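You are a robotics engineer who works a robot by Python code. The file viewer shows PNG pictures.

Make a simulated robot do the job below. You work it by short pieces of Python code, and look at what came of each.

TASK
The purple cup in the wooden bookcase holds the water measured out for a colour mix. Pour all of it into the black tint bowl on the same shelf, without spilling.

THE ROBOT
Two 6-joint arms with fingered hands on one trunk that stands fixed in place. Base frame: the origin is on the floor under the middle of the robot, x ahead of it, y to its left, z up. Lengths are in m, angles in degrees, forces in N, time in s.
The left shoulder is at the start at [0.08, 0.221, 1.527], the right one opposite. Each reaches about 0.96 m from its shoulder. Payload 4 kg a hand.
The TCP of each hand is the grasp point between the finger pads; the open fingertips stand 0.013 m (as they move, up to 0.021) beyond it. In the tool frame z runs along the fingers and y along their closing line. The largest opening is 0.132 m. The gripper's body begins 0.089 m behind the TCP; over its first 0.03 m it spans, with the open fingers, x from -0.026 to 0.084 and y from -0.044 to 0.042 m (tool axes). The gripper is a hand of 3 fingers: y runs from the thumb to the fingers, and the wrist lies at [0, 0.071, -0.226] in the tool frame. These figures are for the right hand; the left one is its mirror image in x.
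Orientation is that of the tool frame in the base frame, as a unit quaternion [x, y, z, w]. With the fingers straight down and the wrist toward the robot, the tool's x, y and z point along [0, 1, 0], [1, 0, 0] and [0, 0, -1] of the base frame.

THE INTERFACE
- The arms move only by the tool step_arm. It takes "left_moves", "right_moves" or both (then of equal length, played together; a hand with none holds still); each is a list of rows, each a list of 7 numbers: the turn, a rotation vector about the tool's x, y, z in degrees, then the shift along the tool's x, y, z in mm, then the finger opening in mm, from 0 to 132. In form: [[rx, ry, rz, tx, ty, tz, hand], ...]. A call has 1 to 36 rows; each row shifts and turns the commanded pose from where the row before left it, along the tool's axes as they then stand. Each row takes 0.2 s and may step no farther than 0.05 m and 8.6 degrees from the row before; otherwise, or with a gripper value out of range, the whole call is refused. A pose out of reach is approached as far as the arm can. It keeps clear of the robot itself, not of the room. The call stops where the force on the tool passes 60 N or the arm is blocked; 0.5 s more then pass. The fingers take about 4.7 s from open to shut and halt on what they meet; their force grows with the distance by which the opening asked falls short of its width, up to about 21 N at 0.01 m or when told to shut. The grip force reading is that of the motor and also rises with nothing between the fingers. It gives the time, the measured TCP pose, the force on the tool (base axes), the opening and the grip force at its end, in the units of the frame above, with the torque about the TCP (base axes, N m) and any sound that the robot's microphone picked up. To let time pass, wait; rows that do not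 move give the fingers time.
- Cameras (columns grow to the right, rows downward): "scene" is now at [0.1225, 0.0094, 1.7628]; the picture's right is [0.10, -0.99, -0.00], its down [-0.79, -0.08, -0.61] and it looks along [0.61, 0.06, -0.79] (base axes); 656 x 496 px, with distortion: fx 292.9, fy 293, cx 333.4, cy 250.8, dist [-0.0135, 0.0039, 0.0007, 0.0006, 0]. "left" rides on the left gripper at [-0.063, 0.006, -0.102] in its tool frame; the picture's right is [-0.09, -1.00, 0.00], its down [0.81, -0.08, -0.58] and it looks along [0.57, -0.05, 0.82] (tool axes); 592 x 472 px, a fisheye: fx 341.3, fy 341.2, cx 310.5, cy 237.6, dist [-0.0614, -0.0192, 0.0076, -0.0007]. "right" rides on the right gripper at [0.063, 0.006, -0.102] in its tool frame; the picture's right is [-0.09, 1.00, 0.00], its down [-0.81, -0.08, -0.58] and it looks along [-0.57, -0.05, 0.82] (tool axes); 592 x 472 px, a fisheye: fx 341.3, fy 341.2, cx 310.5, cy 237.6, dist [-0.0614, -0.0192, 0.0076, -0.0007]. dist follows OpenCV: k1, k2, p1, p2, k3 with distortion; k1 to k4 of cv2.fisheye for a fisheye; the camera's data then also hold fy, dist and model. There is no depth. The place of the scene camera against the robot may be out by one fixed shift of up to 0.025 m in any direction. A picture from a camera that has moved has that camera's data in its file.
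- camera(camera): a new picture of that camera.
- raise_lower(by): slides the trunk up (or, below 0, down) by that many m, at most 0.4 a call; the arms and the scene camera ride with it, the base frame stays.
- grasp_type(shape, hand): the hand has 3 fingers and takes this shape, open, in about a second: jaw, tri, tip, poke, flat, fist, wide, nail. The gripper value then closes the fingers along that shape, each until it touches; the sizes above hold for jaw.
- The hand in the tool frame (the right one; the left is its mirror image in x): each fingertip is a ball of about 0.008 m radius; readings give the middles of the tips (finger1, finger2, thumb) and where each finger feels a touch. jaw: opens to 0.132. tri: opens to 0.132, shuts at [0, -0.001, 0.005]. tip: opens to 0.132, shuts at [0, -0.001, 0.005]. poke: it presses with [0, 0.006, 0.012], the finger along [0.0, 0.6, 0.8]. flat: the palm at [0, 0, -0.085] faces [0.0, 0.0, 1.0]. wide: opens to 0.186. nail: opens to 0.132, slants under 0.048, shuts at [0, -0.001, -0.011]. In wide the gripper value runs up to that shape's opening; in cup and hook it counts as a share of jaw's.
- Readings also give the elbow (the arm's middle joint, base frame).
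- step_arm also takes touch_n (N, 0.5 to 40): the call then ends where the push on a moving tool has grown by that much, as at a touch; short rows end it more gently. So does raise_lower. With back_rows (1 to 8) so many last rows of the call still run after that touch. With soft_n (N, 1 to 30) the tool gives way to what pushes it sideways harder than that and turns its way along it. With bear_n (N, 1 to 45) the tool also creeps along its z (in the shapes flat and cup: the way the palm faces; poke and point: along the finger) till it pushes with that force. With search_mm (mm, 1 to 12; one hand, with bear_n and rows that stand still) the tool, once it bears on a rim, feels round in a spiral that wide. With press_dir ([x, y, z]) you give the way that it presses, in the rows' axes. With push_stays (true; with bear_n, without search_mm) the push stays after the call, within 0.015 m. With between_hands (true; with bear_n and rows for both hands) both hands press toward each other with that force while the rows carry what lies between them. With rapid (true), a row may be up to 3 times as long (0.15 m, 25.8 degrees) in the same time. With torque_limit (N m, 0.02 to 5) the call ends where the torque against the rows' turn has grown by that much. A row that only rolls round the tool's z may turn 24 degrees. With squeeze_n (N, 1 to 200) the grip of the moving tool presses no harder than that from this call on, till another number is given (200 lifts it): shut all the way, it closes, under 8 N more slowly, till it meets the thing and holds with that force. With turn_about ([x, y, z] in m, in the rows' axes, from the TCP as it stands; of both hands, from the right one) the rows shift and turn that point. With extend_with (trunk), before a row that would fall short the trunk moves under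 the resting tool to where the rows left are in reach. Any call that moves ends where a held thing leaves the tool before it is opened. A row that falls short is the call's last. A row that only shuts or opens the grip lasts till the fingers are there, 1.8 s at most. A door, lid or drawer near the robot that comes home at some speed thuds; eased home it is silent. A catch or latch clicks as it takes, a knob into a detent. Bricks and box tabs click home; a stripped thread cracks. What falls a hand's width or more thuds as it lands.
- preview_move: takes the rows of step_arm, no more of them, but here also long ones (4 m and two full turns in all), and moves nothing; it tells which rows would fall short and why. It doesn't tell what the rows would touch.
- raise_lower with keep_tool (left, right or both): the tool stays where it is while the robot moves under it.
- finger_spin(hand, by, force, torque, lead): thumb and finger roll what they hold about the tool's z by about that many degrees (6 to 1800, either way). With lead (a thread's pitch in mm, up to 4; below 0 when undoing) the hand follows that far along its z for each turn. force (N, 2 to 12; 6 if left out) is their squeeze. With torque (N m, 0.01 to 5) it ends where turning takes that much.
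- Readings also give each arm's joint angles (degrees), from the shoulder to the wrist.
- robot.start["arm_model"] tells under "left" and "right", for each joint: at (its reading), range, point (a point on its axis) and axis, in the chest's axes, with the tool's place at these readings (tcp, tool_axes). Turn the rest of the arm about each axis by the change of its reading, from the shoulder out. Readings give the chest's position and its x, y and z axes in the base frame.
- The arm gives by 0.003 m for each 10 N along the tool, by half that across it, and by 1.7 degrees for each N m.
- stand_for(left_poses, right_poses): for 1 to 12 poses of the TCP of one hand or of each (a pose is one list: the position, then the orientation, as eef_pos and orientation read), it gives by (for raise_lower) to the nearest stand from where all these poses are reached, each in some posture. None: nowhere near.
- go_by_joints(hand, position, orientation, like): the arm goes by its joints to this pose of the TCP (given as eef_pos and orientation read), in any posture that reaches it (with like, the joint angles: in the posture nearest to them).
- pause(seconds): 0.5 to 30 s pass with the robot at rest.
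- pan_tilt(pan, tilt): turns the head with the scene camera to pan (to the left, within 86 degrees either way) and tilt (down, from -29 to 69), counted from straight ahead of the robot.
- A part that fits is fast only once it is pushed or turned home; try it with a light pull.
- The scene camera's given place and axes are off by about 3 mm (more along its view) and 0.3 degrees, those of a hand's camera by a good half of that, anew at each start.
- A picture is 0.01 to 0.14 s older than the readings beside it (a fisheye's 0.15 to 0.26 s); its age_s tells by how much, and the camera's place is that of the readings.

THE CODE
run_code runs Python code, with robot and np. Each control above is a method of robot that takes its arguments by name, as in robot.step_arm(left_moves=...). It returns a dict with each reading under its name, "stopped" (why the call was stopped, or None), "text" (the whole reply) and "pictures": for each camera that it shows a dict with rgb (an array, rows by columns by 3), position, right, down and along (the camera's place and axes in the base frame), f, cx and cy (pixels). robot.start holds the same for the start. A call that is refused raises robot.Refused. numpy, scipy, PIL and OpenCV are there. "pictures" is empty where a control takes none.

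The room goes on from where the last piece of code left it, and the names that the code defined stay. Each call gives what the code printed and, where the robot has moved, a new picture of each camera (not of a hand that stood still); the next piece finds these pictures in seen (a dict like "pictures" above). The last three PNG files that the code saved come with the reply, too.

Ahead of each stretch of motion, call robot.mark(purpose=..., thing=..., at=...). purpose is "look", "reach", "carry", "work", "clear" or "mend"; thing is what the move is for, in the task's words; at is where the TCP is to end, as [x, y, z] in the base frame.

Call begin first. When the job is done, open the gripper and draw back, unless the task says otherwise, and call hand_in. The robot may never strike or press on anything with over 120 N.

Request:
begin()

```text
The code runs in /workdir/runs/start0.
time_s: 0.0
left_eef_pos: [0.3642, 0.2213, 0.8013]
left_orientation: [0.707, 0.707, 0.0, 0.0]
left_ft_force: [-0.4, 0.6, -0.2]
left_wrist_torque: [-0.03, 0.02, -0.01]
left_width: 0.1319
left_finger_force: 0.1
left_shape: jaw
left_fingertips: [[-0.0118, 0.0742, 0.0047], [0.013, 0.0734, 0.0048], [-0.0001, -0.0749, 0.0039]]
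left_joint angles: [0.0, -1.0, 0.0, 76.3, 0.0, -115.2, 0.0]
left_elbow: [0.1145, 0.2207, 1.1509]
right_eef_pos: [0.3634, -0.2195, 0.8012]
right_orientation: [0.707, 0.707, 0.0, 0.0]
right_ft_force: [0.0, 0.5, 0.8]
right_wrist_torque: [-0.01, 0.01, -0.03]
right_width: 0.132
right_finger_force: 0.0
right_shape: jaw
right_fingertips: [[0.0124, 0.0748, 0.005], [-0.011, 0.0744, 0.0042], [0.0001, -0.0746, 0.0039]]
right_joint angles: [0.0, -1.0, 0.0, 76.4, 0.0, -115.2, 0.0]
right_elbow: [0.111, -0.2182, 1.1535]
trunk travel left (down, up): [-0.779, 0.061]
chest position: [0.0031, 0.0009, 1.526]
chest axes: [[1.0, 0.0, -0.0016], [0.0, 1.0, 0.0], [0.0016, 0.0, 1.0]]
head pan, tilt: [6.0, 52.3]
at 0 s; pictures: scene, right, left
```

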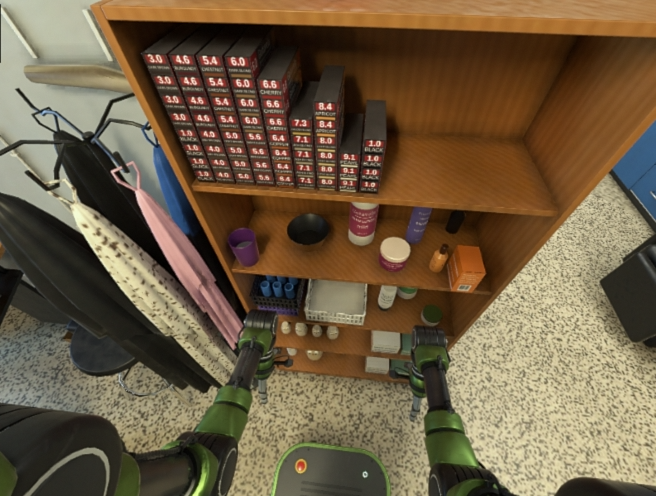

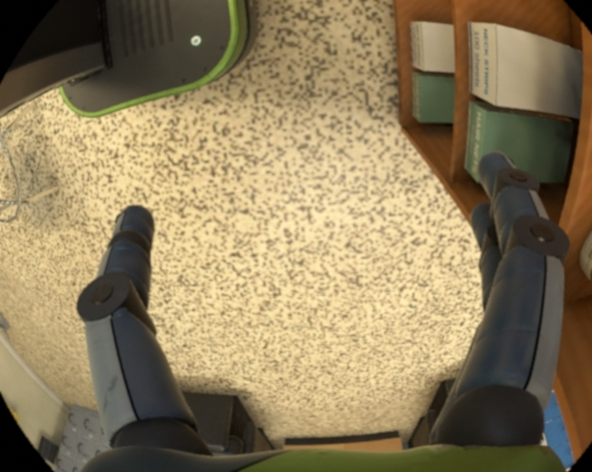

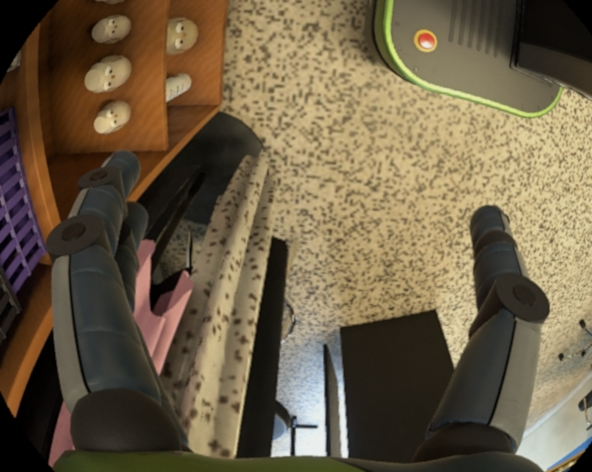

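```python
import cv2, json
from PIL import Image
print(robot.start.keys())
P0=robot.start['pictures']
for k,v in P0.items():
    print(k,{a:(b if a!='rgb' else b.shape) for a,b in v.items()})
print(robot.start['arm_model'])
def crop(p,box,s,name):
    im=Image.fromarray(p['rgb']).crop(box); im=im.resize((im.width*s,im.height*s),Image.BICUBIC); im.save(name)
crop(P0['scene'],(190,170,380,330),5,'a.png')
crop(P0['scene'],(320,170,580,380),4,'b.png')
```

```text
dict_keys(['stopped', 'text', 'time_s', 'left_eef_pos', 'left_orientation', 'left_ft_force', 'left_wrist_torque', 'left_width', 'left_finger_force', 'left_shape', 'left_fingertips', 'left_joint angles', 'left_elbow', 'right_eef_pos', 'right_orientation', 'right_ft_force', 'right_wrist_torque', 'right_width', 'right_finger_force', 'right_shape', 'right_fingertips', 'right_joint angles', 'right_elbow', 'trunk travel left (down, up)', 'chest position', 'chest axes', 'head pan, tilt', 'pictures', 'arm_model'])
scene {'position': array([0.1225, 0.0094, 1.7628]), 'right': array([ 1.046e-01, -9.945e-01, -2.000e-04]), 'down': array([-0.7875, -0.0827, -0.6108]), 'along': array([ 0.6074,  0.064 , -0.7918]), 'f': 292.9, 'cx': 333.4, 'cy': 250.8, 'fy': 293.0, 'dist': array([-0.0135,  0.0039,  0.0007,  0.0006,  0.    ]), 'model': 'radial', 'age_s': 0.031, 'rgb': (496, 656, 3)}
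right {'position': array([ 0.3704, -0.1588,  0.902 ]), 'right': array([ 0.9957, -0.0925, -0.001 ]), 'down': array([-0.0751, -0.8141,  0.5759]), 'along': array([-0.054 , -0.5733, -0.8175]), 'f': 341.3, 'cx': 310.5, 'cy': 237.6, 'fy': 341.2, 'dist': array([-0.0614, -0.0192,  0.0076, -0.0007]), 'model': 'fisheye', 'age_s': 0.196, 'rgb': (472, 592, 3)}
left {'position': array([0.3684, 0.1578, 0.9014]), 'right': array([-9.957e-01, -9.230e-02,  2.000e-04]), 'down': array([-0.0754,  0.8147,  0.5749]), 'along': array([-0.0532,  0.5725, -0.8182]), 'f': 341.3, 'cx': 310.5, 'cy': 237.6, 'fy': 341.2, 'dist': array([-0.0614, -0.0192,  0.0076, -0.0007]), 'model': 'fisheye', 'age_s': 0.213, 'rgb': (472, 592, 3)}
{'left': {'at': [0.0, -0.97, 0.0, 76.26, 0.0, -115.19, 0.0], 'range': [[-107.0, 107.0], [-66.0, 124.0], [0.0, 0.0], [2.0, 147.0], [-164.0, 164.0], [-115.0, 115.0], [-172.0, 172.0]], 'point': [[0.0773, 0.2208, 0.1039], [0.0775, 0.2208, 0.0003], [0.0758, 0.2208, -0.1122], [0.1097, 0.2208, -0.3753], [0.206, 0.2208, -0.4396], [0.4311, 0.2208, -0.4983], [0.3863, 0.2208, -0.5521]], 'axis': [[-0.0016, 0.0, 1.0], [0.0, -1.0, 0.0], [0.0, 0.0, 0.0], [0.0, -1.0, 0.0], [-0.9676, 0.0, 0.2524], [0.0, -1.0, -0.0001], [0.6402, -0.0001, 0.7682]], 'slides': [False, False, False, False, False, False, False], 'tcp': [0.3612, 0.2208, -0.7242], 'tool_axes': [[0.0, 1.0, 0.0], [1.0, 0.0, 0.0034], [0.0034, 0.0, -1.0]]}, 'right': {'at': [0.0, -1.03, 0.0, 76.35, 0.0, -115.18, 0.01], 'range': [[-107.0, 107.0], [-66.0, 124.0], [0.0, 0.0], [2.0, 147.0], [-164.0, 164.0], [-115.0, 115.0], [-172.0, 172.0]], 'point': [[0.0773, -0.2208, 0.1039], [0.0775, -0.2208, 0.0003], [0.0757, -0.2208, -0.1122], [0.1093, -0.2208, -0.3753], [0.2057, -0.2208, -0.4396], [0.4308, -0.2208, -0.4982], [0.386, -0.2208, -0.552]], 'axis':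 [[0.0016, 0.0, -1.0], [0.0, -1.0, 0.0], [0.0, 0.0, 0.0], [0.0, -1.0, 0.0], [0.9678, 0.0, -0.2519], [0.0, -1.0, 0.0], [-0.6397, 0.0, -0.7686]], 'slides': [False, False, False, False, False, False, False], 'tcp': [0.3609, -0.2209, -0.7241], 'tool_axes': [[0.0001, 1.0, -0.0001], [1.0, -0.0001, 0.004], [0.004, -0.0001, -1.0]]}}
at 0 s; pictures: a.png, b.png
```

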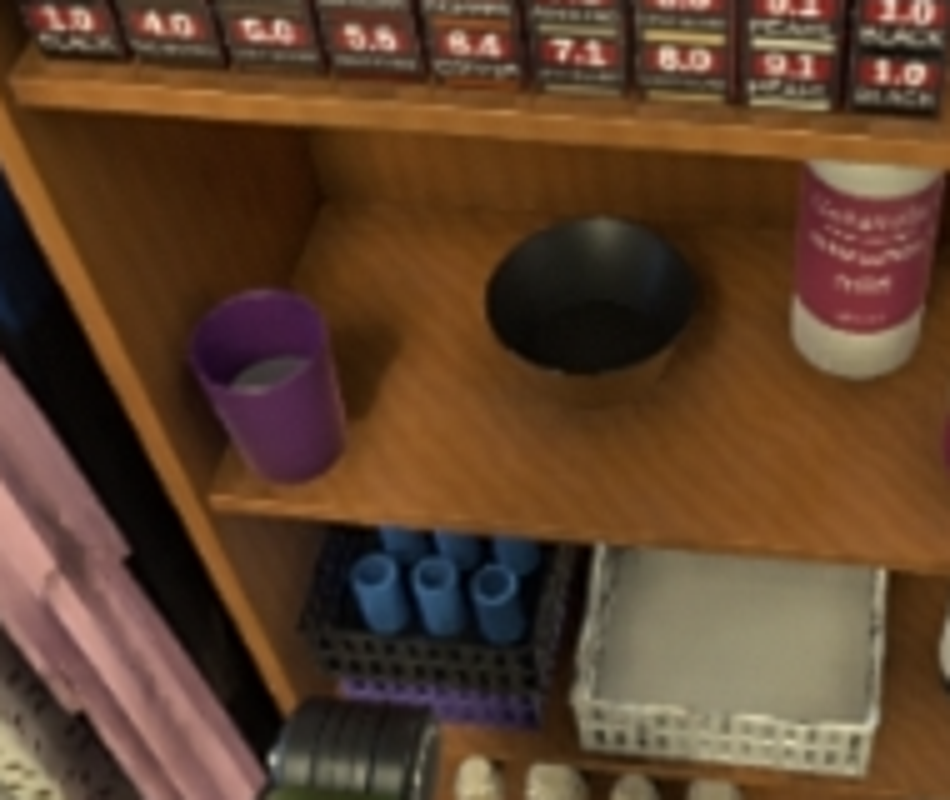

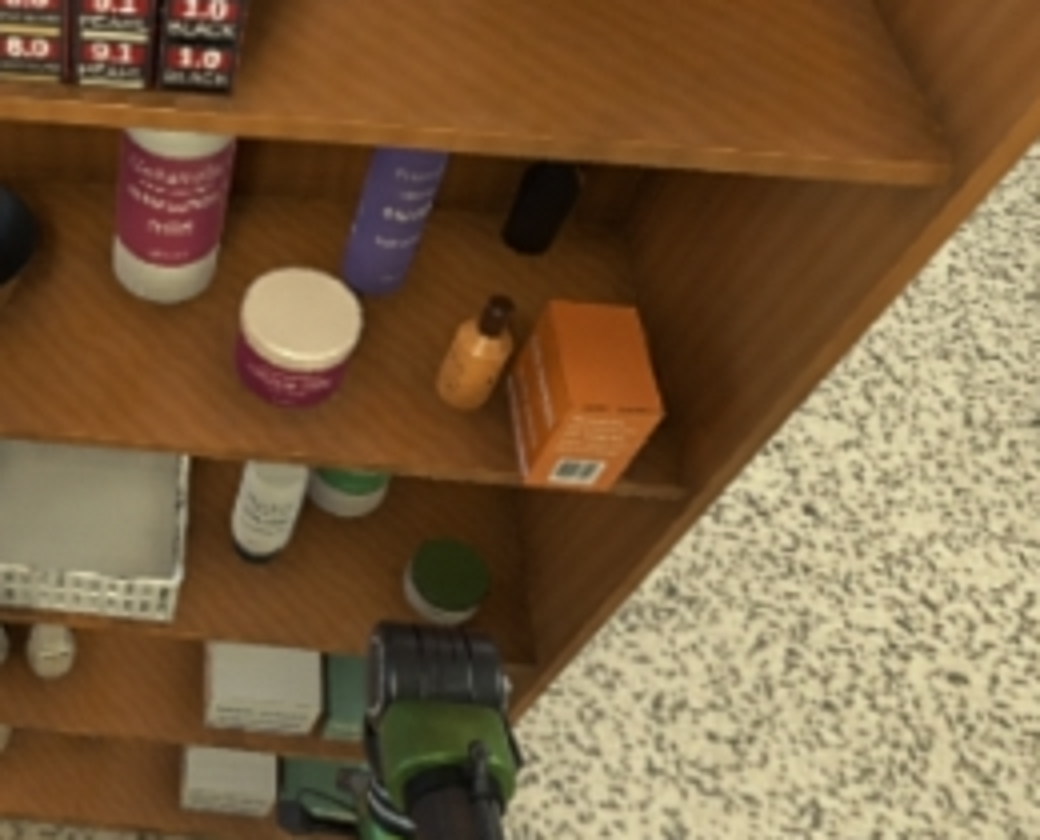

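```python
from scipy.spatial.transform import Rotation as Rot
def Kof(p): return np.array([[p['f'],0,p['cx']],[0,p['fy'],p['cy']],[0,0,1.]])
def Rof(p): return np.array([p['right'],p['down'],p['along']]).T
def ray(p,u,v):
    pt=np.array([[[u,v]]],float)
    if p['model']=='fisheye': n=cv2.fisheye.undistortPoints(pt,Kof(p),np.array(p['dist'],float))[0,0]
    else: n=cv2.undistortPoints(pt,Kof(p),np.array(p['dist'],float))[0,0]
    d=Rof(p)@np.array([n[0],n[1],1]); return np.array(p['position'],float),d/np.linalg.norm(d)
def hit(p,u,v,ax,val):
    o,d=ray(p,u,v); return o+d*(val-o[ax])/d[ax]
def proj(p,X):
    X=np.atleast_2d(X); c=(X-p['position'])@Rof(p)
    if p['model']=='fisheye':
        r=np.hypot(c[:,0],c[:,1]); th=np.arctan2(r,c[:,2]); k=p['dist']
        td=th*(1+k[0]*th**2+k[1]*th**4+k[2]*th**6+k[3]*th**8)
        return np.c_[p['f']*td*c[:,0]/r+p['cx'],p['fy']*td*c[:,1]/r+p['cy']]
    return cv2.projectPoints(c,np.zeros(3),np.zeros(3),Kof(p),np.array(p['dist'],float))[0][:,0]
def tri(obs):
    A=np.zeros((3,3));b=np.zeros(3)
    for p,u,v in obs:
        o,d=ray(p,u,v);M=np.eye(3)-np.outer(d,d);A+=M;b+=M@o
    X=np.linalg.solve(A,b); return X,[np.round(proj(p,X)[0]-[u,v],1) for p,u,v in obs]
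np.set_printoptions(precision=4,suppress=True)
S0=P0['scene']
print('floor',hit(S0,300,374,2,0),hit(S0,400,383,2,0))
print('L floor',hit(P0['left'],221,105,2,0),hit(P0['left'],227,5,2,0))
print('R floor',hit(P0['right'],400,122,2,0),hit(P0['right'],395,5,2,0))
for x in (0.52,0.55,0.58,0.6):
    print(x,hit(S0,232.5,269,0,x),hit(S0,490,291,0,x),hit(S0,193,185,0,x),hit(S0,557,210,0,x))
crop(S0,(230,290,470,430),4,'a.png')
```

```text
floor [0.5657 0.2496 0.    ] [ 0.5768 -0.3205  0.    ]
L floor [0.5938 0.3705 0.    ] [0.5923 0.0771 0.    ]
R floor [ 0.5947 -0.423   0.    ] [ 0.5964 -0.0789  0.    ]
0.52 [0.52   0.3155 1.1314] [ 0.52   -0.3345  1.1358] [0.52   0.3132 1.4091] [ 0.52   -0.3331  1.4112]
0.55 [0.55   0.3386 1.0838] [ 0.55   -0.3605  1.0885] [0.55   0.3362 1.3824] [ 0.55   -0.3589  1.3847]
0.58 [0.58   0.3617 1.0361] [ 0.58   -0.3865  1.0412] [0.58   0.3591 1.3557] [ 0.58   -0.3848  1.3582]
0.6 [0.6    0.3771 1.0043] [ 0.6    -0.4038  1.0096] [0.6    0.3744 1.3379] [ 0.6    -0.402   1.3405]
at 0 s; pictures: a.png
```

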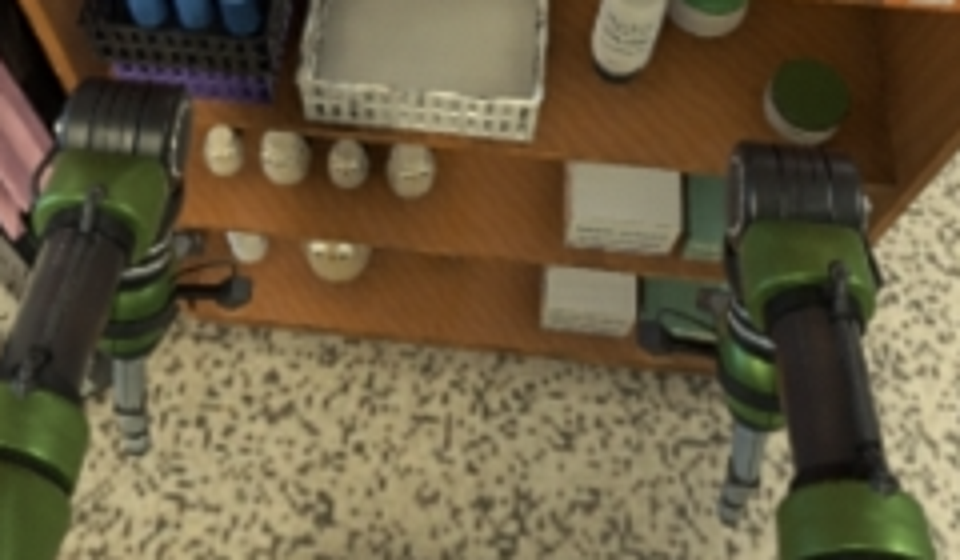

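```python
st=robot.start
def pose(r,h): return np.array(r[h+'_eef_pos']),Rot.from_quat(r[h+'_orientation']).as_matrix()
for h in('left','right'):
    p,R=pose(st,h); T=p+np.array(st[h+'_fingertips'])@R.T; print(h,T,proj(S0,T))
for z in (1.0,1.03,1.06):
    print(z,'cupbase front',hit(S0,190+290/5,170+481/5,2,z),'right',hit(S0,190+345/5,170+435/5,2,z),'corner',hit(S0,190+212/5,170+494/5,2,z),'back corner',hit(S0,190+328/5,170+200/5,2,z))
    print('  bowl rim',[hit(S0,190+u/5,170+v/5,2,z+.055) for u,v in((487,298),(697,298),(595,217),(585,376))])
    print('  cup rim',[hit(S0,190+u/5,170+v/5,2,z+.11) for u,v in((192,350),(329,335),(262,289),(255,397))])
crop(S0,(250,340,300,410),10,'a.png');crop(S0,(385,355,435,425),10,'b.png')
```

```text
left [[0.4384 0.2095 0.7966]
 [0.4376 0.2343 0.7965]
 [0.2893 0.2212 0.7974]] [[283.4353 348.8238]
 [276.0511 348.2836]
 [269.3723 397.2695]]
right [[ 0.4382 -0.2071  0.7962]
 [ 0.4378 -0.2305  0.797 ]
 [ 0.2888 -0.2194  0.7973]] [[410.4655 362.3645]
 [417.8674 363.1792]
 [417.5484 414.7825]]
1.0 cupbase front [0.6183 0.3335 1.    ] right [0.6573 0.3082 1.    ] corner [0.6034 0.3797 1.    ] back corner [0.8669 0.3767 1.    ]
  bowl rim [array([0.7361, 0.2237, 1.055 ]), array([0.7502, 0.0885, 1.055 ]), array([0.8159, 0.1656, 1.055 ]), array([0.6787, 0.1503, 1.055 ])]
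  cup rim [array([0.6309, 0.3696, 1.11  ]), array([0.6503, 0.2933, 1.11  ]), array([0.6815, 0.3431, 1.11  ]), array([0.601 , 0.3228, 1.11  ])]
1.03 cupbase front [0.5988 0.3208 1.03  ] right [0.6363 0.2964 1.03  ] corner [0.5845 0.3652 1.03  ] back corner [0.8376 0.3623 1.03  ]
  bowl rim [array([0.71  , 0.2146, 1.085 ]), array([0.7236, 0.0852, 1.085 ]), array([0.7865, 0.1589, 1.085 ]), array([0.6551, 0.1443, 1.085 ])]
  cup rim [array([0.6075, 0.3531, 1.14  ]), array([0.626 , 0.2803, 1.14  ]), array([0.6558, 0.3277, 1.14  ]), array([0.579 , 0.3084, 1.14  ])]
1.06 cupbase front [0.5793 0.308  1.06  ] right [0.6152 0.2847 1.06  ] corner [0.5656 0.3506 1.06  ] back corner [0.8083 0.3478 1.06  ]
  bowl rim [array([0.684 , 0.2055, 1.115 ]), array([0.697 , 0.0818, 1.115 ]), array([0.7571, 0.1523, 1.115 ]), array([0.6316, 0.1383, 1.115 ])]
  cup rim [array([0.5842, 0.3365, 1.17  ]), array([0.6018, 0.2672, 1.17  ]), array([0.6301, 0.3124, 1.17  ]), array([0.557, 0.294, 1.17 ])]
at 0 s; pictures: a.png, b.png
```

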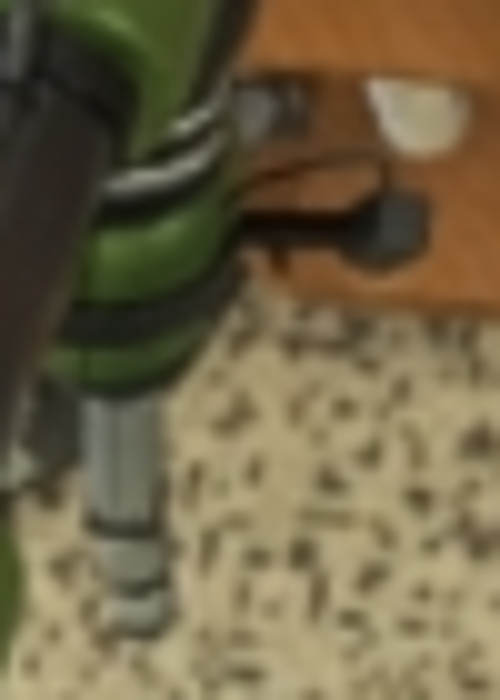

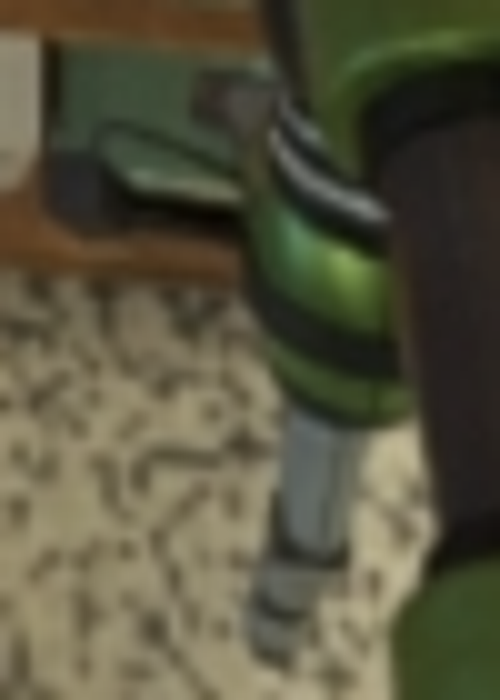

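```python
from scipy.optimize import least_squares
AM=st['arm_model']['left']
def fk(q,chest):
    R=np.eye(3);t=np.zeros(3);pts=[]
    for i in range(7):
        a=np.array(AM['axis'][i]);p=np.array(AM['point'][i]);pts.append(R@p+t+chest)
        if np.linalg.norm(a)<.5: continue
        Ri=Rot.from_rotvec(a/np.linalg.norm(a)*np.radians(q[i]-AM['at'][i])).as_matrix()
        t=t+R@(p-Ri@p);R=R@Ri
    return R@np.array(AM['tcp'])+t+chest,R@np.array(AM['tool_axes']).T,np.array(pts)
def ik(p,R,q0,chest):
    def f(x):
        q=np.insert(x,2,0);pp,RR,_=fk(q,chest)
        return np.r_[(pp-p)*5,Rot.from_matrix(RR@R.T).as_rotvec()]
    s=least_squares(f,np.delete(q0,2)); return np.insert(s.x,2,0),s.cost
def Rside(phi):
    f=np.radians(phi);z=np.array([np.cos(f),np.sin(f),0]);x=np.array([0,0,-1.]);return np.c_[x,np.cross(z,x),z]
def Rax(psi,a): return Rot.from_rotvec(np.radians(a)*np.array([np.cos(np.radians(psi)),np.sin(np.radians(psi)),0])).as_matrix()
print('pink',tri([(S0,233,350),(P0['left'],187,275)]))
for dz in (0,-.15,-.25):
    ch=np.array(st['chest position'])+[0,0,dz];q=np.array([0,0,0,100,0,-40,90.])
    print(dz)
    for p,R in [([.55,.22,1.08],Rside(55)),([.635,.305,1.08],Rside(55)),([.68,.23,1.12],Rside(25)),([.70,.2,1.15],Rax(10,60)@Rside(25)),([.70,.17,1.17],Rax(10,120)@Rside(25))]:
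        q,c=ik(np.array(p),R,q,ch);print(np.round(q),round(c,6),fk(q,ch)[2][[3,5]].ravel())
```

```text
pink (array([0.4919, 0.4534, 0.5854]), [array([ 1.2, -2.6]), array([7.9, 0.9])])
0
[-27.  -9.   0.  93. -96. -43. 188.] 0.0 [0.0635 0.2309 1.1498 0.3627 0.0757 1.08  ]
[  -9.   -0.    0.   85. -102.  -25.  193.] 0.0 [0.1155 0.216  1.151  0.4477 0.1607 1.08  ]
[ -4.  -2.   0.  94. -97.  11. 187.] 0.0 [0.1035 0.2203 1.15   0.4456 0.1987 1.12  ]
[  -9.    1.    0.   96. -190.   29.  224.] 0.0 [0.1262 0.2149 1.1522 0.4665 0.1638 1.1586]
[ -14.    3.    0.   98. -229.   49.  200.] 0.0 [0.1354 0.208  1.1536 0.4682 0.1241 1.1786]
-0.15
[-27.  -8.   0. 118. -70. -46. 152.] 0.0 [0.0656 0.2298 0.9997 0.3627 0.0757 1.08  ]
[ -9.  -0.   0. 110. -54. -31. 139.] 0.0 [0.1172 0.2157 1.0012 0.4477 0.1607 1.08  ]
[ -4.   1.   0. 116.  24. -29.  68.] 0.0 [0.1231 0.2191 1.0017 0.4456 0.1987 1.12  ]
[ -9.   6.   0. 116.  -6. -54.  38.] 0.0 [0.1604 0.2098 1.0081 0.4665 0.1638 1.1585]
[-14.   9.   0. 116. -38. -67.   0.] 0.0 [0.176  0.1978 1.0124 0.4682 0.1241 1.1785]
-0.25
[-27.  -2.   0. 130. -56. -54. 131.] 0.0 [0.1022 0.2108 0.9001 0.3627 0.0757 1.08  ]
[ -9.   6.   0. 121. -37. -43. 119.] 0.0 [0.1543 0.2095 0.9068 0.4477 0.1607 1.08  ]
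[ -4.   8.   0. 125.  16. -45.  78.] 0.0 [0.1729 0.2159 0.9108 0.4456 0.1987 1.12  ]
[ -9.  15.   0. 123.  -5. -71.  36.] 0.0 [0.2163 0.2014 0.9252 0.4665 0.1638 1.1585]
[-14.  19.   0. 123. -35. -80. -10.] 0.0 [0.2335 0.1833 0.9339 0.4682 0.1241 1.1785]
at 0 s; pictures: none, as the robot has not moved
```

```python
robot.mark(purpose="reach",thing="purple cup",at=[0.364,0.221,0.551])
r=robot.raise_lower(by=-0.25)
print(r['text'])
S1=robot.camera(camera='scene')['pictures']['scene']
print({a:b for a,b in S1.items() if a!='rgb'})
```

```text
time_s: 3.5
left_eef_pos: [0.3637, 0.2211, 0.552]
left_orientation: [0.707, 0.707, -0.001, 0.0]
left_ft_force: [-0.1, -0.5, -0.2]
left_wrist_torque: [0.0, -0.02, -0.02]
left_width: 0.1319
left_finger_force: 0.0
left_shape: jaw
left_fingertips: [[-0.0118, 0.0742, 0.0047], [0.013, 0.0734, 0.0048], [-0.0001, -0.0749, 0.0039]]
left_joint angles: [0.0, -1.0, 0.0, 76.5, 0.0, -115.4, 0.0]
left_elbow: [0.11, 0.2192, 0.8995]
right_eef_pos: [0.3639, -0.2214, 0.5514]
right_orientation: [0.707, 0.707, 0.0, 0.0]
right_ft_force: [0.8, 0.8, -0.3]
right_wrist_torque: [0.02, -0.02, 0.0]
right_width: 0.132
right_finger_force: 0.1
right_shape: jaw
right_fingertips: [[0.0124, 0.0748, 0.005], [-0.011, 0.0744, 0.0042], [0.0001, -0.0746, 0.0039]]
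right_joint angles: [0.1, -1.1, 0.0, 76.6, 0.0, -115.5, -0.1]
right_elbow: [0.1125, -0.223, 0.9046]
trunk travel left (down, up): [-0.529, 0.311]
chest position: [0.0019, -0.0008, 1.2764]
chest axes: [[1.0, 0.0, -0.0016], [0.0, 1.0, 0.0], [0.0016, 0.0, 1.0]]
head pan, tilt: [6.0, 52.3]
{'position': array([0.1221, 0.0094, 1.5123]), 'right': array([ 0.1046, -0.9945, -0.0002]), 'down': array([-0.7875, -0.0827, -0.6107]), 'along': array([ 0.6073,  0.064 , -0.7919]), 'f': 292.9, 'cx': 333.4, 'cy': 250.8, 'fy': 293.0, 'dist': array([-0.0135,  0.0039,  0.0007,  0.0006,  0.    ]), 'model': 'radial', 'age_s': 0.028}
at 4 s; pictures: scene, right, left
```

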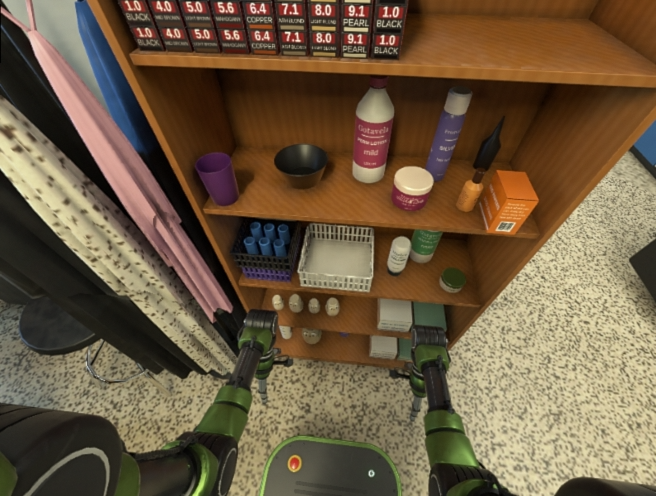

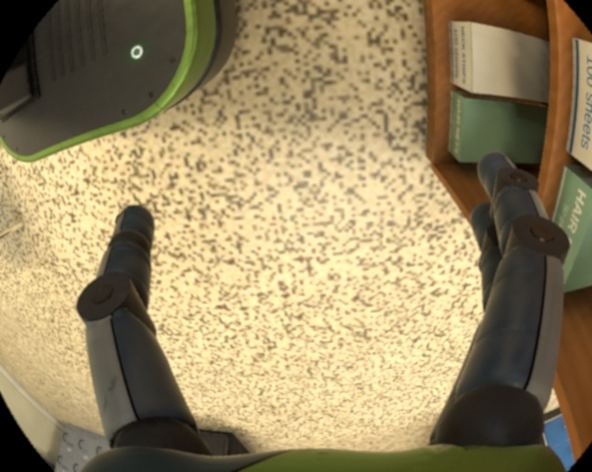

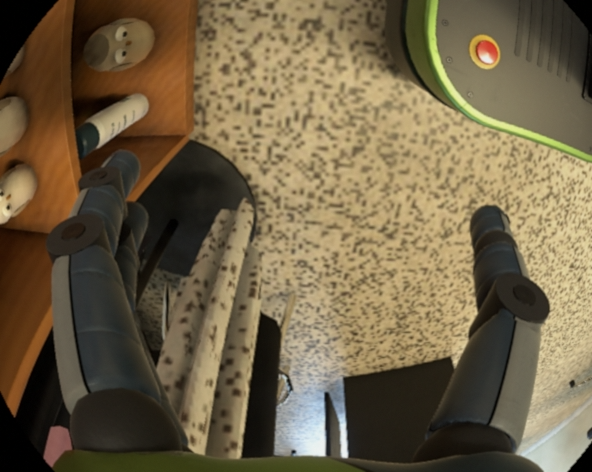

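```python
def avg(cam,n=5):
    ps=[robot.camera(camera=cam)['pictures'][cam] for _ in range(n)]
    p=dict(ps[-1]);p['rgb']=np.mean([x['rgb'] for x in ps],0).round().astype(np.uint8);return p
S1=avg('scene');L1=seen['left'];R1=seen['right']
def cropg(p,box,s,name,g=0.7,curves=()):
    a=(255*(p['rgb']/255.)**g).astype(np.uint8)
    im=Image.fromarray(a).crop(box); im=np.array(im.resize((im.width*s,im.height*s),Image.BICUBIC))
    for C in curves:
        uv=(proj(p,C)-box[:2]+.5)*s-.5
        for u,v in uv: 
            if abs(u)<5000 and abs(v)<5000: cv2.circle(im,(int(round(u)),int(round(v))),1,(0,255,0),-1)
    Image.fromarray(im).save(name)
cropg(S1,(175,130,345,230),7,'a.png')
cropg(S0,(205,195,345,285),8,'b.png')
cropg(S1,(100,20,240,110),7,'c.png')
```

```text
at 4 s; pictures: a.png, b.png, c.png
```

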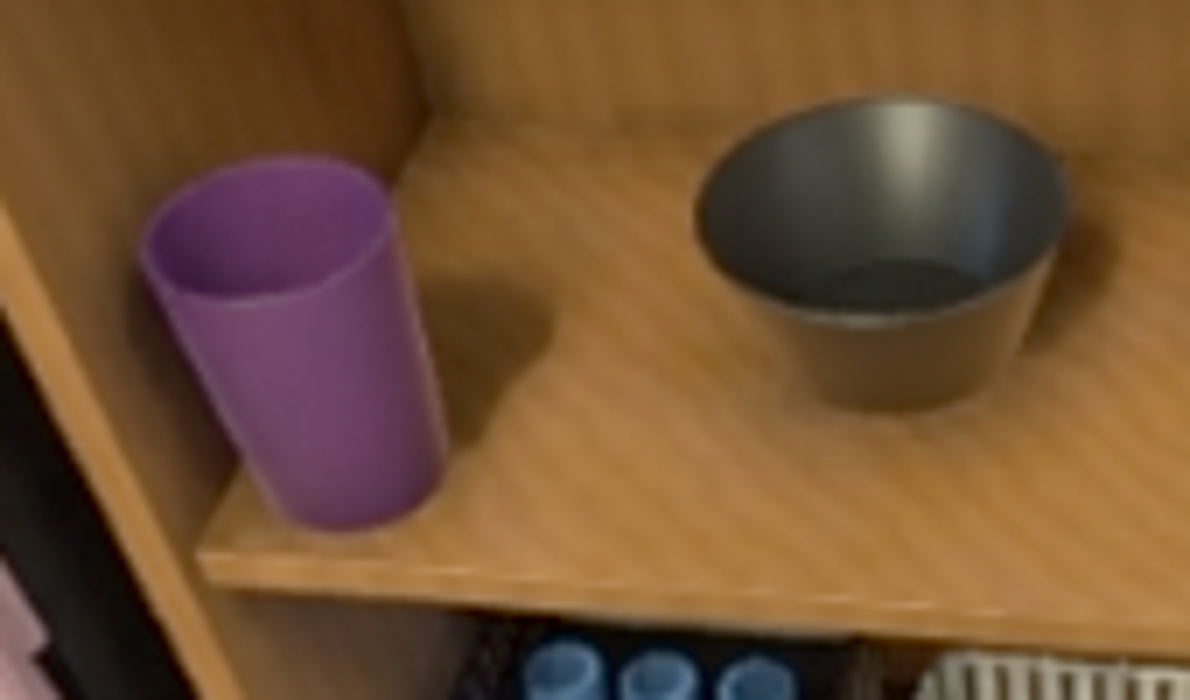

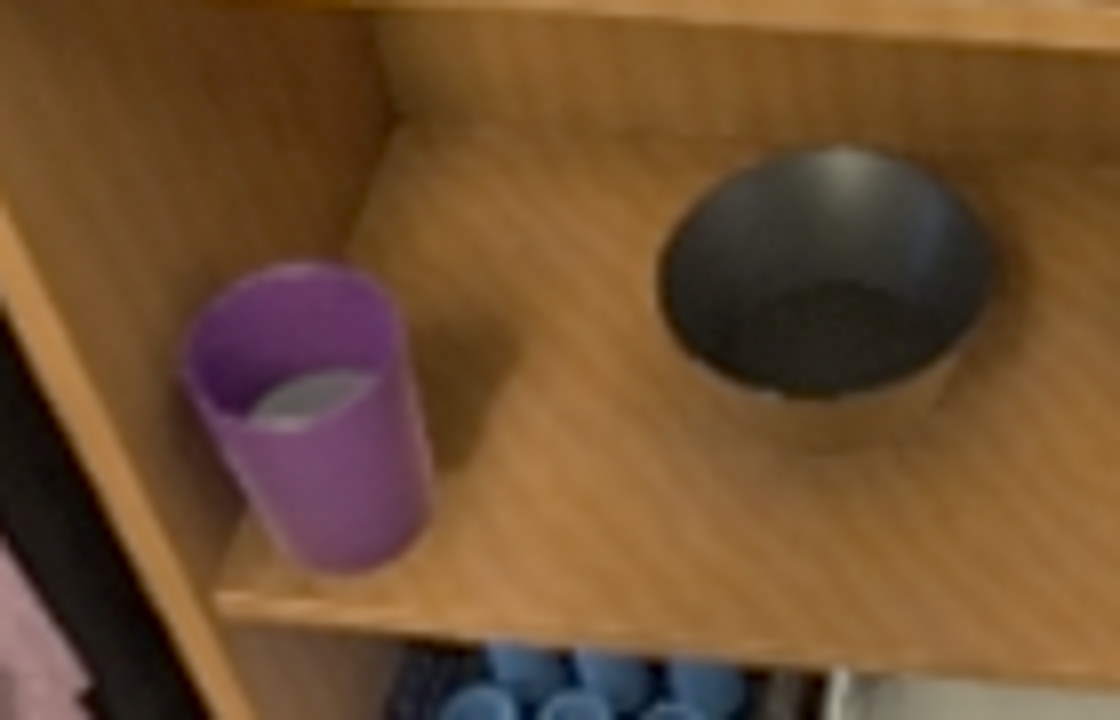

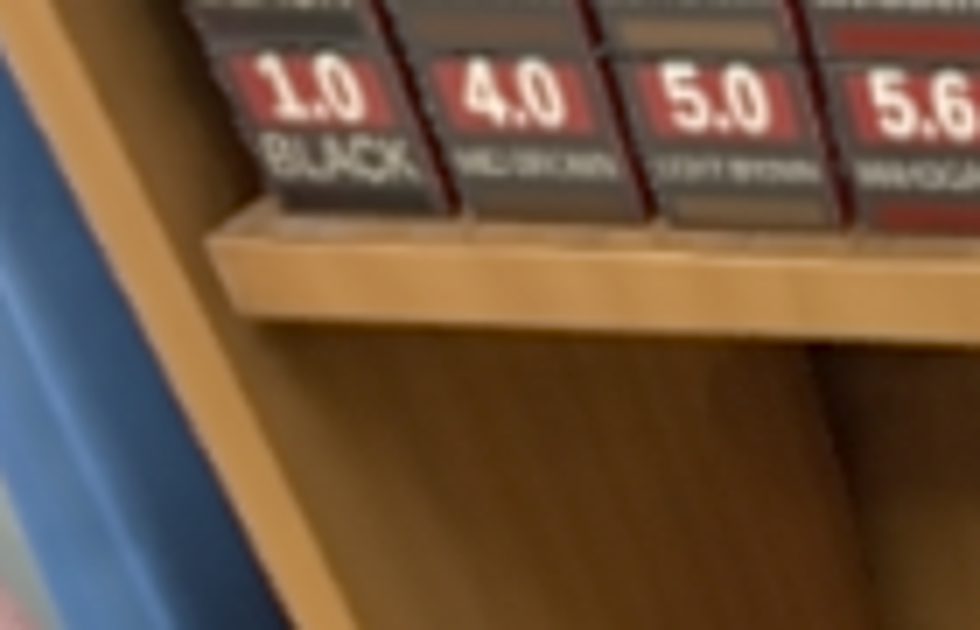

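```python
def px(box,s,pts): return [((u+.5)/s-.5+box[0],(v+.5)/s-.5+box[1]) for u,v in pts]
A=lambda pts:px((175,130),7,pts); B=lambda pts:px((205,195),8,pts)
def circ(c,r,n=60):
    t=np.linspace(0,2*np.pi,n,endpoint=False);return np.array(c)+np.c_[r*np.cos(t),r*np.sin(t),0*t]
def fitc(obs,x0,z=None):
    def f(x):
        zz=x[2] if z is None else z
        return [np.linalg.norm(hit(p,u,v,2,zz)[:2]-x[:2])-x[3] for p,pts in obs for u,v in pts]+[x[2]-zz]
    s=least_squares(f,x0);return s.x,np.std(s.fun)
print('corner',tri([(S1,*A([(197,552)])[0]),(S0,*B([(216,596)])[0])]))
print('back',tri([(S1,*A([(432,117)])[0]),(S0,*B([(398,124)])[0])]))
print('upper',tri([(S1,*px((100,20),7,[(206,238)])[0]),(S0,*px((190,170),5,[(10,78)])[0])]))
cupA=A([(144,250),(170,205),(230,167),(295,155),(355,167),(390,205),(365,250),(310,287),(235,303),(170,290)])
cupB=B([(185,365),(205,312),(250,275),(305,260),(365,275),(402,330),(380,385),(330,420),(270,432),(210,412)])
bowlA=A([(695,215),(725,155),(800,112),(895,96),(1000,118),(1070,195),(1040,260),(965,305),(870,323),(770,303),(715,262)])
bowlB=B([(657,285),(690,215),(760,163),(840,146),(930,175),(995,265),(965,335),(900,382),(820,399),(740,385),(680,340)])
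print('cup',fitc([(S1,cupA),(S0,cupB)],[.63,.32,1.12,.04]))
print('bowl',fitc([(S1,bowlA),(S0,bowlB)],[.73,.15,1.07,.07]))
cbA=A([(290,515),(340,531),(395,520),(430,497),(446,465)]);cbB=B([(300,560),(345,574),(390,560),(420,535),(433,500)])
bbA=A([(825,400),(890,414),(950,403),(985,385)])
for z in (1.0,1.01,1.02): print(fitc([(S1,cbA),(S0,cbB)],[.63,.32,1.02,.03],z))
```

```text
corner (array([0.5819, 0.3655, 1.0329]), [array([-0.3,  0.1]), array([ 0.2, -0.1])])
back (array([0.8301, 0.3624, 1.0373]), [array([-0.3,  0.1]), array([ 0.3, -0.1])])
upper (array([0.5868, 0.3672, 1.3491]), [array([-0.3,  0.1]), array([ 0.2, -0.1])])
cup (array([0.626 , 0.3236, 1.1326, 0.0376]), np.float64(0.0012878683774650583))
bowl (array([0.7196, 0.1518, 1.0884, 0.0645]), np.float64(0.00084460180908897))
(array([0.6521, 0.3401, 1.    , 0.0293]), np.float64(0.004202586560811337))
(array([0.6444, 0.3353, 1.01  , 0.0293]), np.float64(0.0029001286248365185))
(array([0.6364, 0.3303, 1.02  , 0.0293]), np.float64(0.001591704018755929))
at 4 s; pictures: none, as the robot has not moved
```

```python
for z in (1.07,1.08,1.09): print('water',z,[round(float(np.linalg.norm(hit(S0,u,v,2,z)[:2]-[.626,.3236])),4) for u,v in B([(250,410),(290,380),(335,369),(375,376)])])
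print('wall front',hit(S1,*A([(200,610)])[0],1,.3655),'bottle',hit(S1,368,182,2,1.033),'jar',hit(S1,408,210,2,1.033))
print('basket',tri([(S1,243,278),(S0,258,309)]),tri([(S1,370,292),(S0,363,324)]))
def rows_of(p0,R0,path):
    out=[]
    for p,R,w in path:
        out.append([*np.degrees(Rot.from_matrix(R0.T@R).as_rotvec()),*(R0.T@(p-p0)*1000),w]);p0,R0=p,R
    return np.array(out).tolist()
chest=np.array(r['chest position']);q0=np.array(r['left_joint angles'])
pA=np.array([.515,.19,1.105]);RA=Rside(55)
qA,c=ik(pA,RA,np.array([-27,-2,0,130,-56,-54,131.]),chest);print(qA,c)
HP=np.array([[0,.082,.01],[0,-.084,.01],[0,.08,-.05],[0,-.08,-.05],[-.084,0,-.1],[0,0,.02]])
N=30;path=[]
pc,Rc=pose(r,'left');e=pc-fk(q0,chest)[0]
for i in range(1,N+1):
    t=i/N;s=t*t*(3-2*t)*.7+.3*t
    q=q0+(qA-q0)*s+np.array([0,-10,0,8,0,-4,0])*np.sin(np.pi*s)
    p,R,J=fk(q,chest);p=p+e*(1-s);path.append((p,R,132-(132-92)*t))
    H=p+HP@R.T
    if i%3==0: print(i,p,'maxx',H[:,0].max().round(3),'y',H[:,1].min().round(3),H[:,1].max().round(3),'elbow',J[3],'wrist',J[5])
rows=rows_of(pc,Rc,path);a=np.array(rows);print(np.linalg.norm(a[:,:3],axis=1).max(),np.linalg.norm(a[:,3:6],axis=1).max())
print(robot.preview_move(left_moves=rows)['text'])
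```

```text
water 1.07 [0.0415, 0.0422, 0.0409, 0.0376]
water 1.08 [0.0343, 0.0331, 0.0321, 0.0308]
water 1.09 [0.0281, 0.0242, 0.0236, 0.0255]
wall front [0.5711 0.3655 1.0166] bottle [ 0.7171 -0.0158  1.033 ] jar [ 0.6265 -0.1113  1.033 ]
basket (array([0.6553, 0.3938, 0.6124]), [array([ 0.5, -0.2]), array([-0.4,  0.2])]) (array([ 0.6039, -0.0573,  0.6828]), [array([-0.4, -0.1]), array([0.3, 0.1])])
[-35.0901  -1.8345   0.     134.5105 -60.371  -61.9294 129.7048] 2.0487817213973072e-16
3 [0.3767 0.2346 0.562 ] maxx 0.459 y 0.139 0.239 elbow [0.1009 0.2194 0.9003] wrist [0.4277 0.2094 0.7928]
6 [0.399  0.2546 0.5879] maxx 0.48 y 0.145 0.266 elbow [0.084  0.2197 0.8998] wrist [0.4169 0.1925 0.8168]
9 [0.4275 0.2741 0.637 ] maxx 0.501 y 0.153 0.291 elbow [0.0651 0.2222 0.9   ] wrist [0.4019 0.1721 0.8502]
12 [0.4572 0.2855 0.7095] maxx 0.512 y 0.158 0.307 elbow [0.0501 0.2268 0.9009] wrist [0.3855 0.1503 0.8912]
15 [0.4825 0.2839 0.7967] maxx 0.508 y 0.157 0.31 elbow [0.0447 0.2312 0.9015] wrist [0.3711 0.1279 0.9366]
18 [0.5003 0.2698 0.8851] maxx 0.522 y 0.146 0.302 elbow [0.0503 0.2321 0.901 ] wrist [0.3598 0.1055 0.9823]
21 [0.5108 0.2476 0.9642] maxx 0.563 y 0.132 0.287 elbow [0.064  0.228  0.9001] wrist [0.3506 0.0842 1.025 ]
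24 [0.5156 0.2234 1.029 ] maxx 0.585 y 0.119 0.271 elbow [0.08   0.22   0.8997] wrist [0.3419 0.066  1.0614]
27 [0.5162 0.2027 1.0769] maxx 0.591 y 0.111 0.256 elbow [0.0934 0.2112 0.9001] wrist [0.3336 0.0529 1.0889]
30 [0.515 0.19  1.105] maxx 0.59 y 0.103 0.245 elbow [0.1012 0.2051 0.9006] wrist [0.3277 0.0457 1.105 ]
8.43518811603084 30.933153403292494
every row is in reach
left fingertips at the last pose, as now bent (base frame): [[0.455, 0.236, 1.117], [0.455, 0.236, 1.093], [0.577, 0.149, 1.105]]
at 4 s; pictures: scene
```

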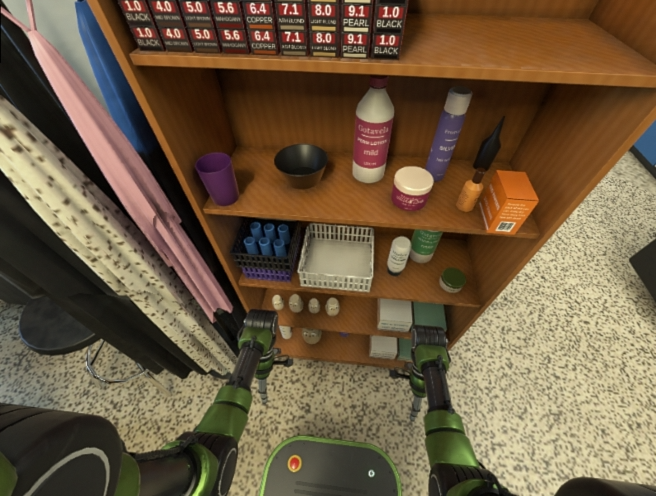

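```python
pA=np.array([.51,.185,1.105]);RA=Rside(55)
qA,c=ik(pA,RA,qA,chest)
N=32;path=[]
for i in range(1,N+1):
    t=i/N;s=t*t*(3-2*t)*.7+.3*t
    q=q0+(qA-q0)*s+np.array([0,-10,0,8,0,-4,0])*np.sin(np.pi*s)
    p,R,J=fk(q,chest);p=p+e*(1-s)+np.array([-.025,-.015,0])*np.sin(np.pi*s**3);path.append((p,R,132-(132-92)*min(1,t*1.3)))
    H=p+HP@R.T
    if i>20: print(i,p,H[:,0].max().round(3))
rows=rows_of(pc,Rc,path);a=np.array(rows);print(np.linalg.norm(a[:,:3],axis=1).max())
pv=robot.preview_move(left_moves=rows)['text'];print(pv)
if pv.startswith('every row'):
    robot.mark(purpose="reach",thing="purple cup",at=pA.tolist())
    r=robot.step_arm(left_moves=rows);print(r['text'])
```

```text
21 [0.4819 0.241  0.9326] 0.522
22 [0.4827 0.2324 0.9564] 0.531
23 [0.4838 0.2241 0.9788] 0.54
24 [0.4854 0.2163 0.9996] 0.548
25 [0.4877 0.2093 1.019 ] 0.554
26 [0.4906 0.2033 1.0367] 0.561
27 [0.494  0.1982 1.0528] 0.567
28 [0.4978 0.1941 1.0671] 0.572
29 [0.5015 0.1908 1.0796] 0.576
30 [0.5049 0.1883 1.0902] 0.58
31 [0.5078 0.1864 1.0987] 0.583
32 [0.51  0.185 1.105] 0.585
7.93027929287284
every row is in reach
left fingertips at the last pose, as now bent (base frame): [[0.45, 0.23, 1.117], [0.45, 0.23, 1.093], [0.571, 0.144, 1.105]]
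time_s: 11.2
left_eef_pos: [0.5084, 0.1832, 1.1062]
left_orientation: [-0.326, 0.627, 0.327, 0.627]
left_ft_force: [0.1, 0.0, 0.4]
left_wrist_torque: [0.01, 0.0, 0.02]
left_width: 0.0922
left_finger_force: 0.1
left_shape: jaw
left_fingertips: [[-0.0126, 0.0535, 0.0056], [0.0128, 0.0545, 0.0057], [-0.0003, -0.0551, 0.0031]]
left_joint angles: [-37.1, -1.9, 0.0, 135.1, -62.1, -63.5, 130.1]
left_elbow: [0.0989, 0.2031, 0.9018]
right_eef_pos: [0.3635, -0.222, 0.5506]
right_orientation: [0.707, 0.707, 0.0, 0.0]
right_ft_force: [-0.5, 0.7, 0.6]
right_wrist_torque: [-0.03, 0.0, -0.02]
right_width: 0.132
right_finger_force: 0.0
right_shape: jaw
right_fingertips: [[0.0124, 0.0748, 0.005], [-0.011, 0.0744, 0.0042], [0.0001, -0.0746, 0.0039]]
right_joint angles: [0.1, -1.0, 0.0, 76.4, 0.0, -115.3, -0.1]
right_elbow: [0.1125, -0.223, 0.9046]
left joints allow a turn about the tool's z of: [70.0, -30.0]
trunk travel left (down, up): [-0.529, 0.311]
chest position: [0.0018, -0.0012, 1.2763]
chest axes: [[1.0, 0.0, -0.0015], [0.0, 1.0, 0.0003], [0.0015, -0.0003, 1.0]]
head pan, tilt: [6.0, 52.3]
at 11 s; pictures: scene, left
```

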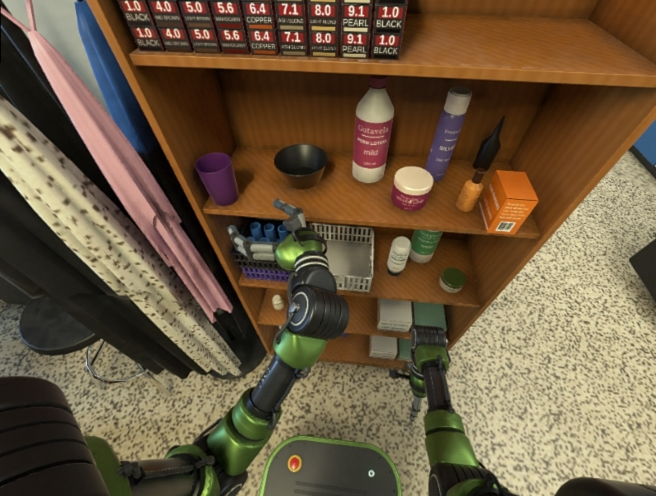

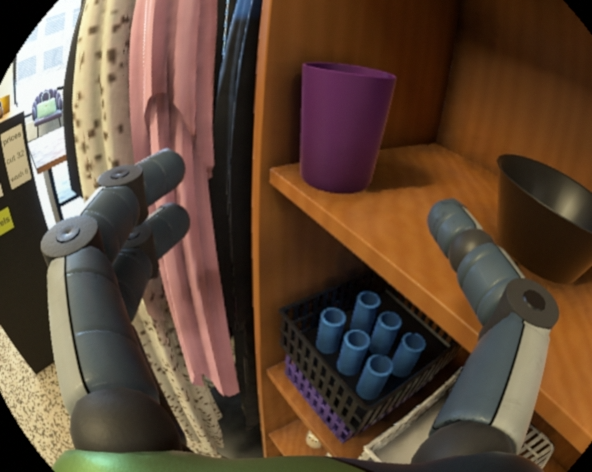

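```python
L2=avg('left');S2=avg('scene');rA=robot.camera(camera='left')
cropg(L2,(240,40,470,220),5,'a.png')
cropg(L2,(420,130,592,340),5,'b.png')
cropg(S2,(210,180,360,340),6,'c.png')
print(rA['text'])
p,R=pose(rA,'left') if 'left_eef_pos' in rA else pose(r,'left'); T=p+np.array(r['left_fingertips'])@R.T; print(T,(proj(S2,T)-[210,180]+.5)*6,proj(L2,T))
```

```text
taken
[[0.4678 0.2184 1.1189]
 [0.467  0.2191 1.0935]
 [0.5553 0.1541 1.1064]] [[179.5407 266.411 ]
 [197.0504 322.9384]
 [451.1068 116.6252]] [[166.8625 165.0198]
 [171.6643 223.1349]
 [452.1185 221.2808]]
at 11 s; pictures: a.png, b.png, c.png
```

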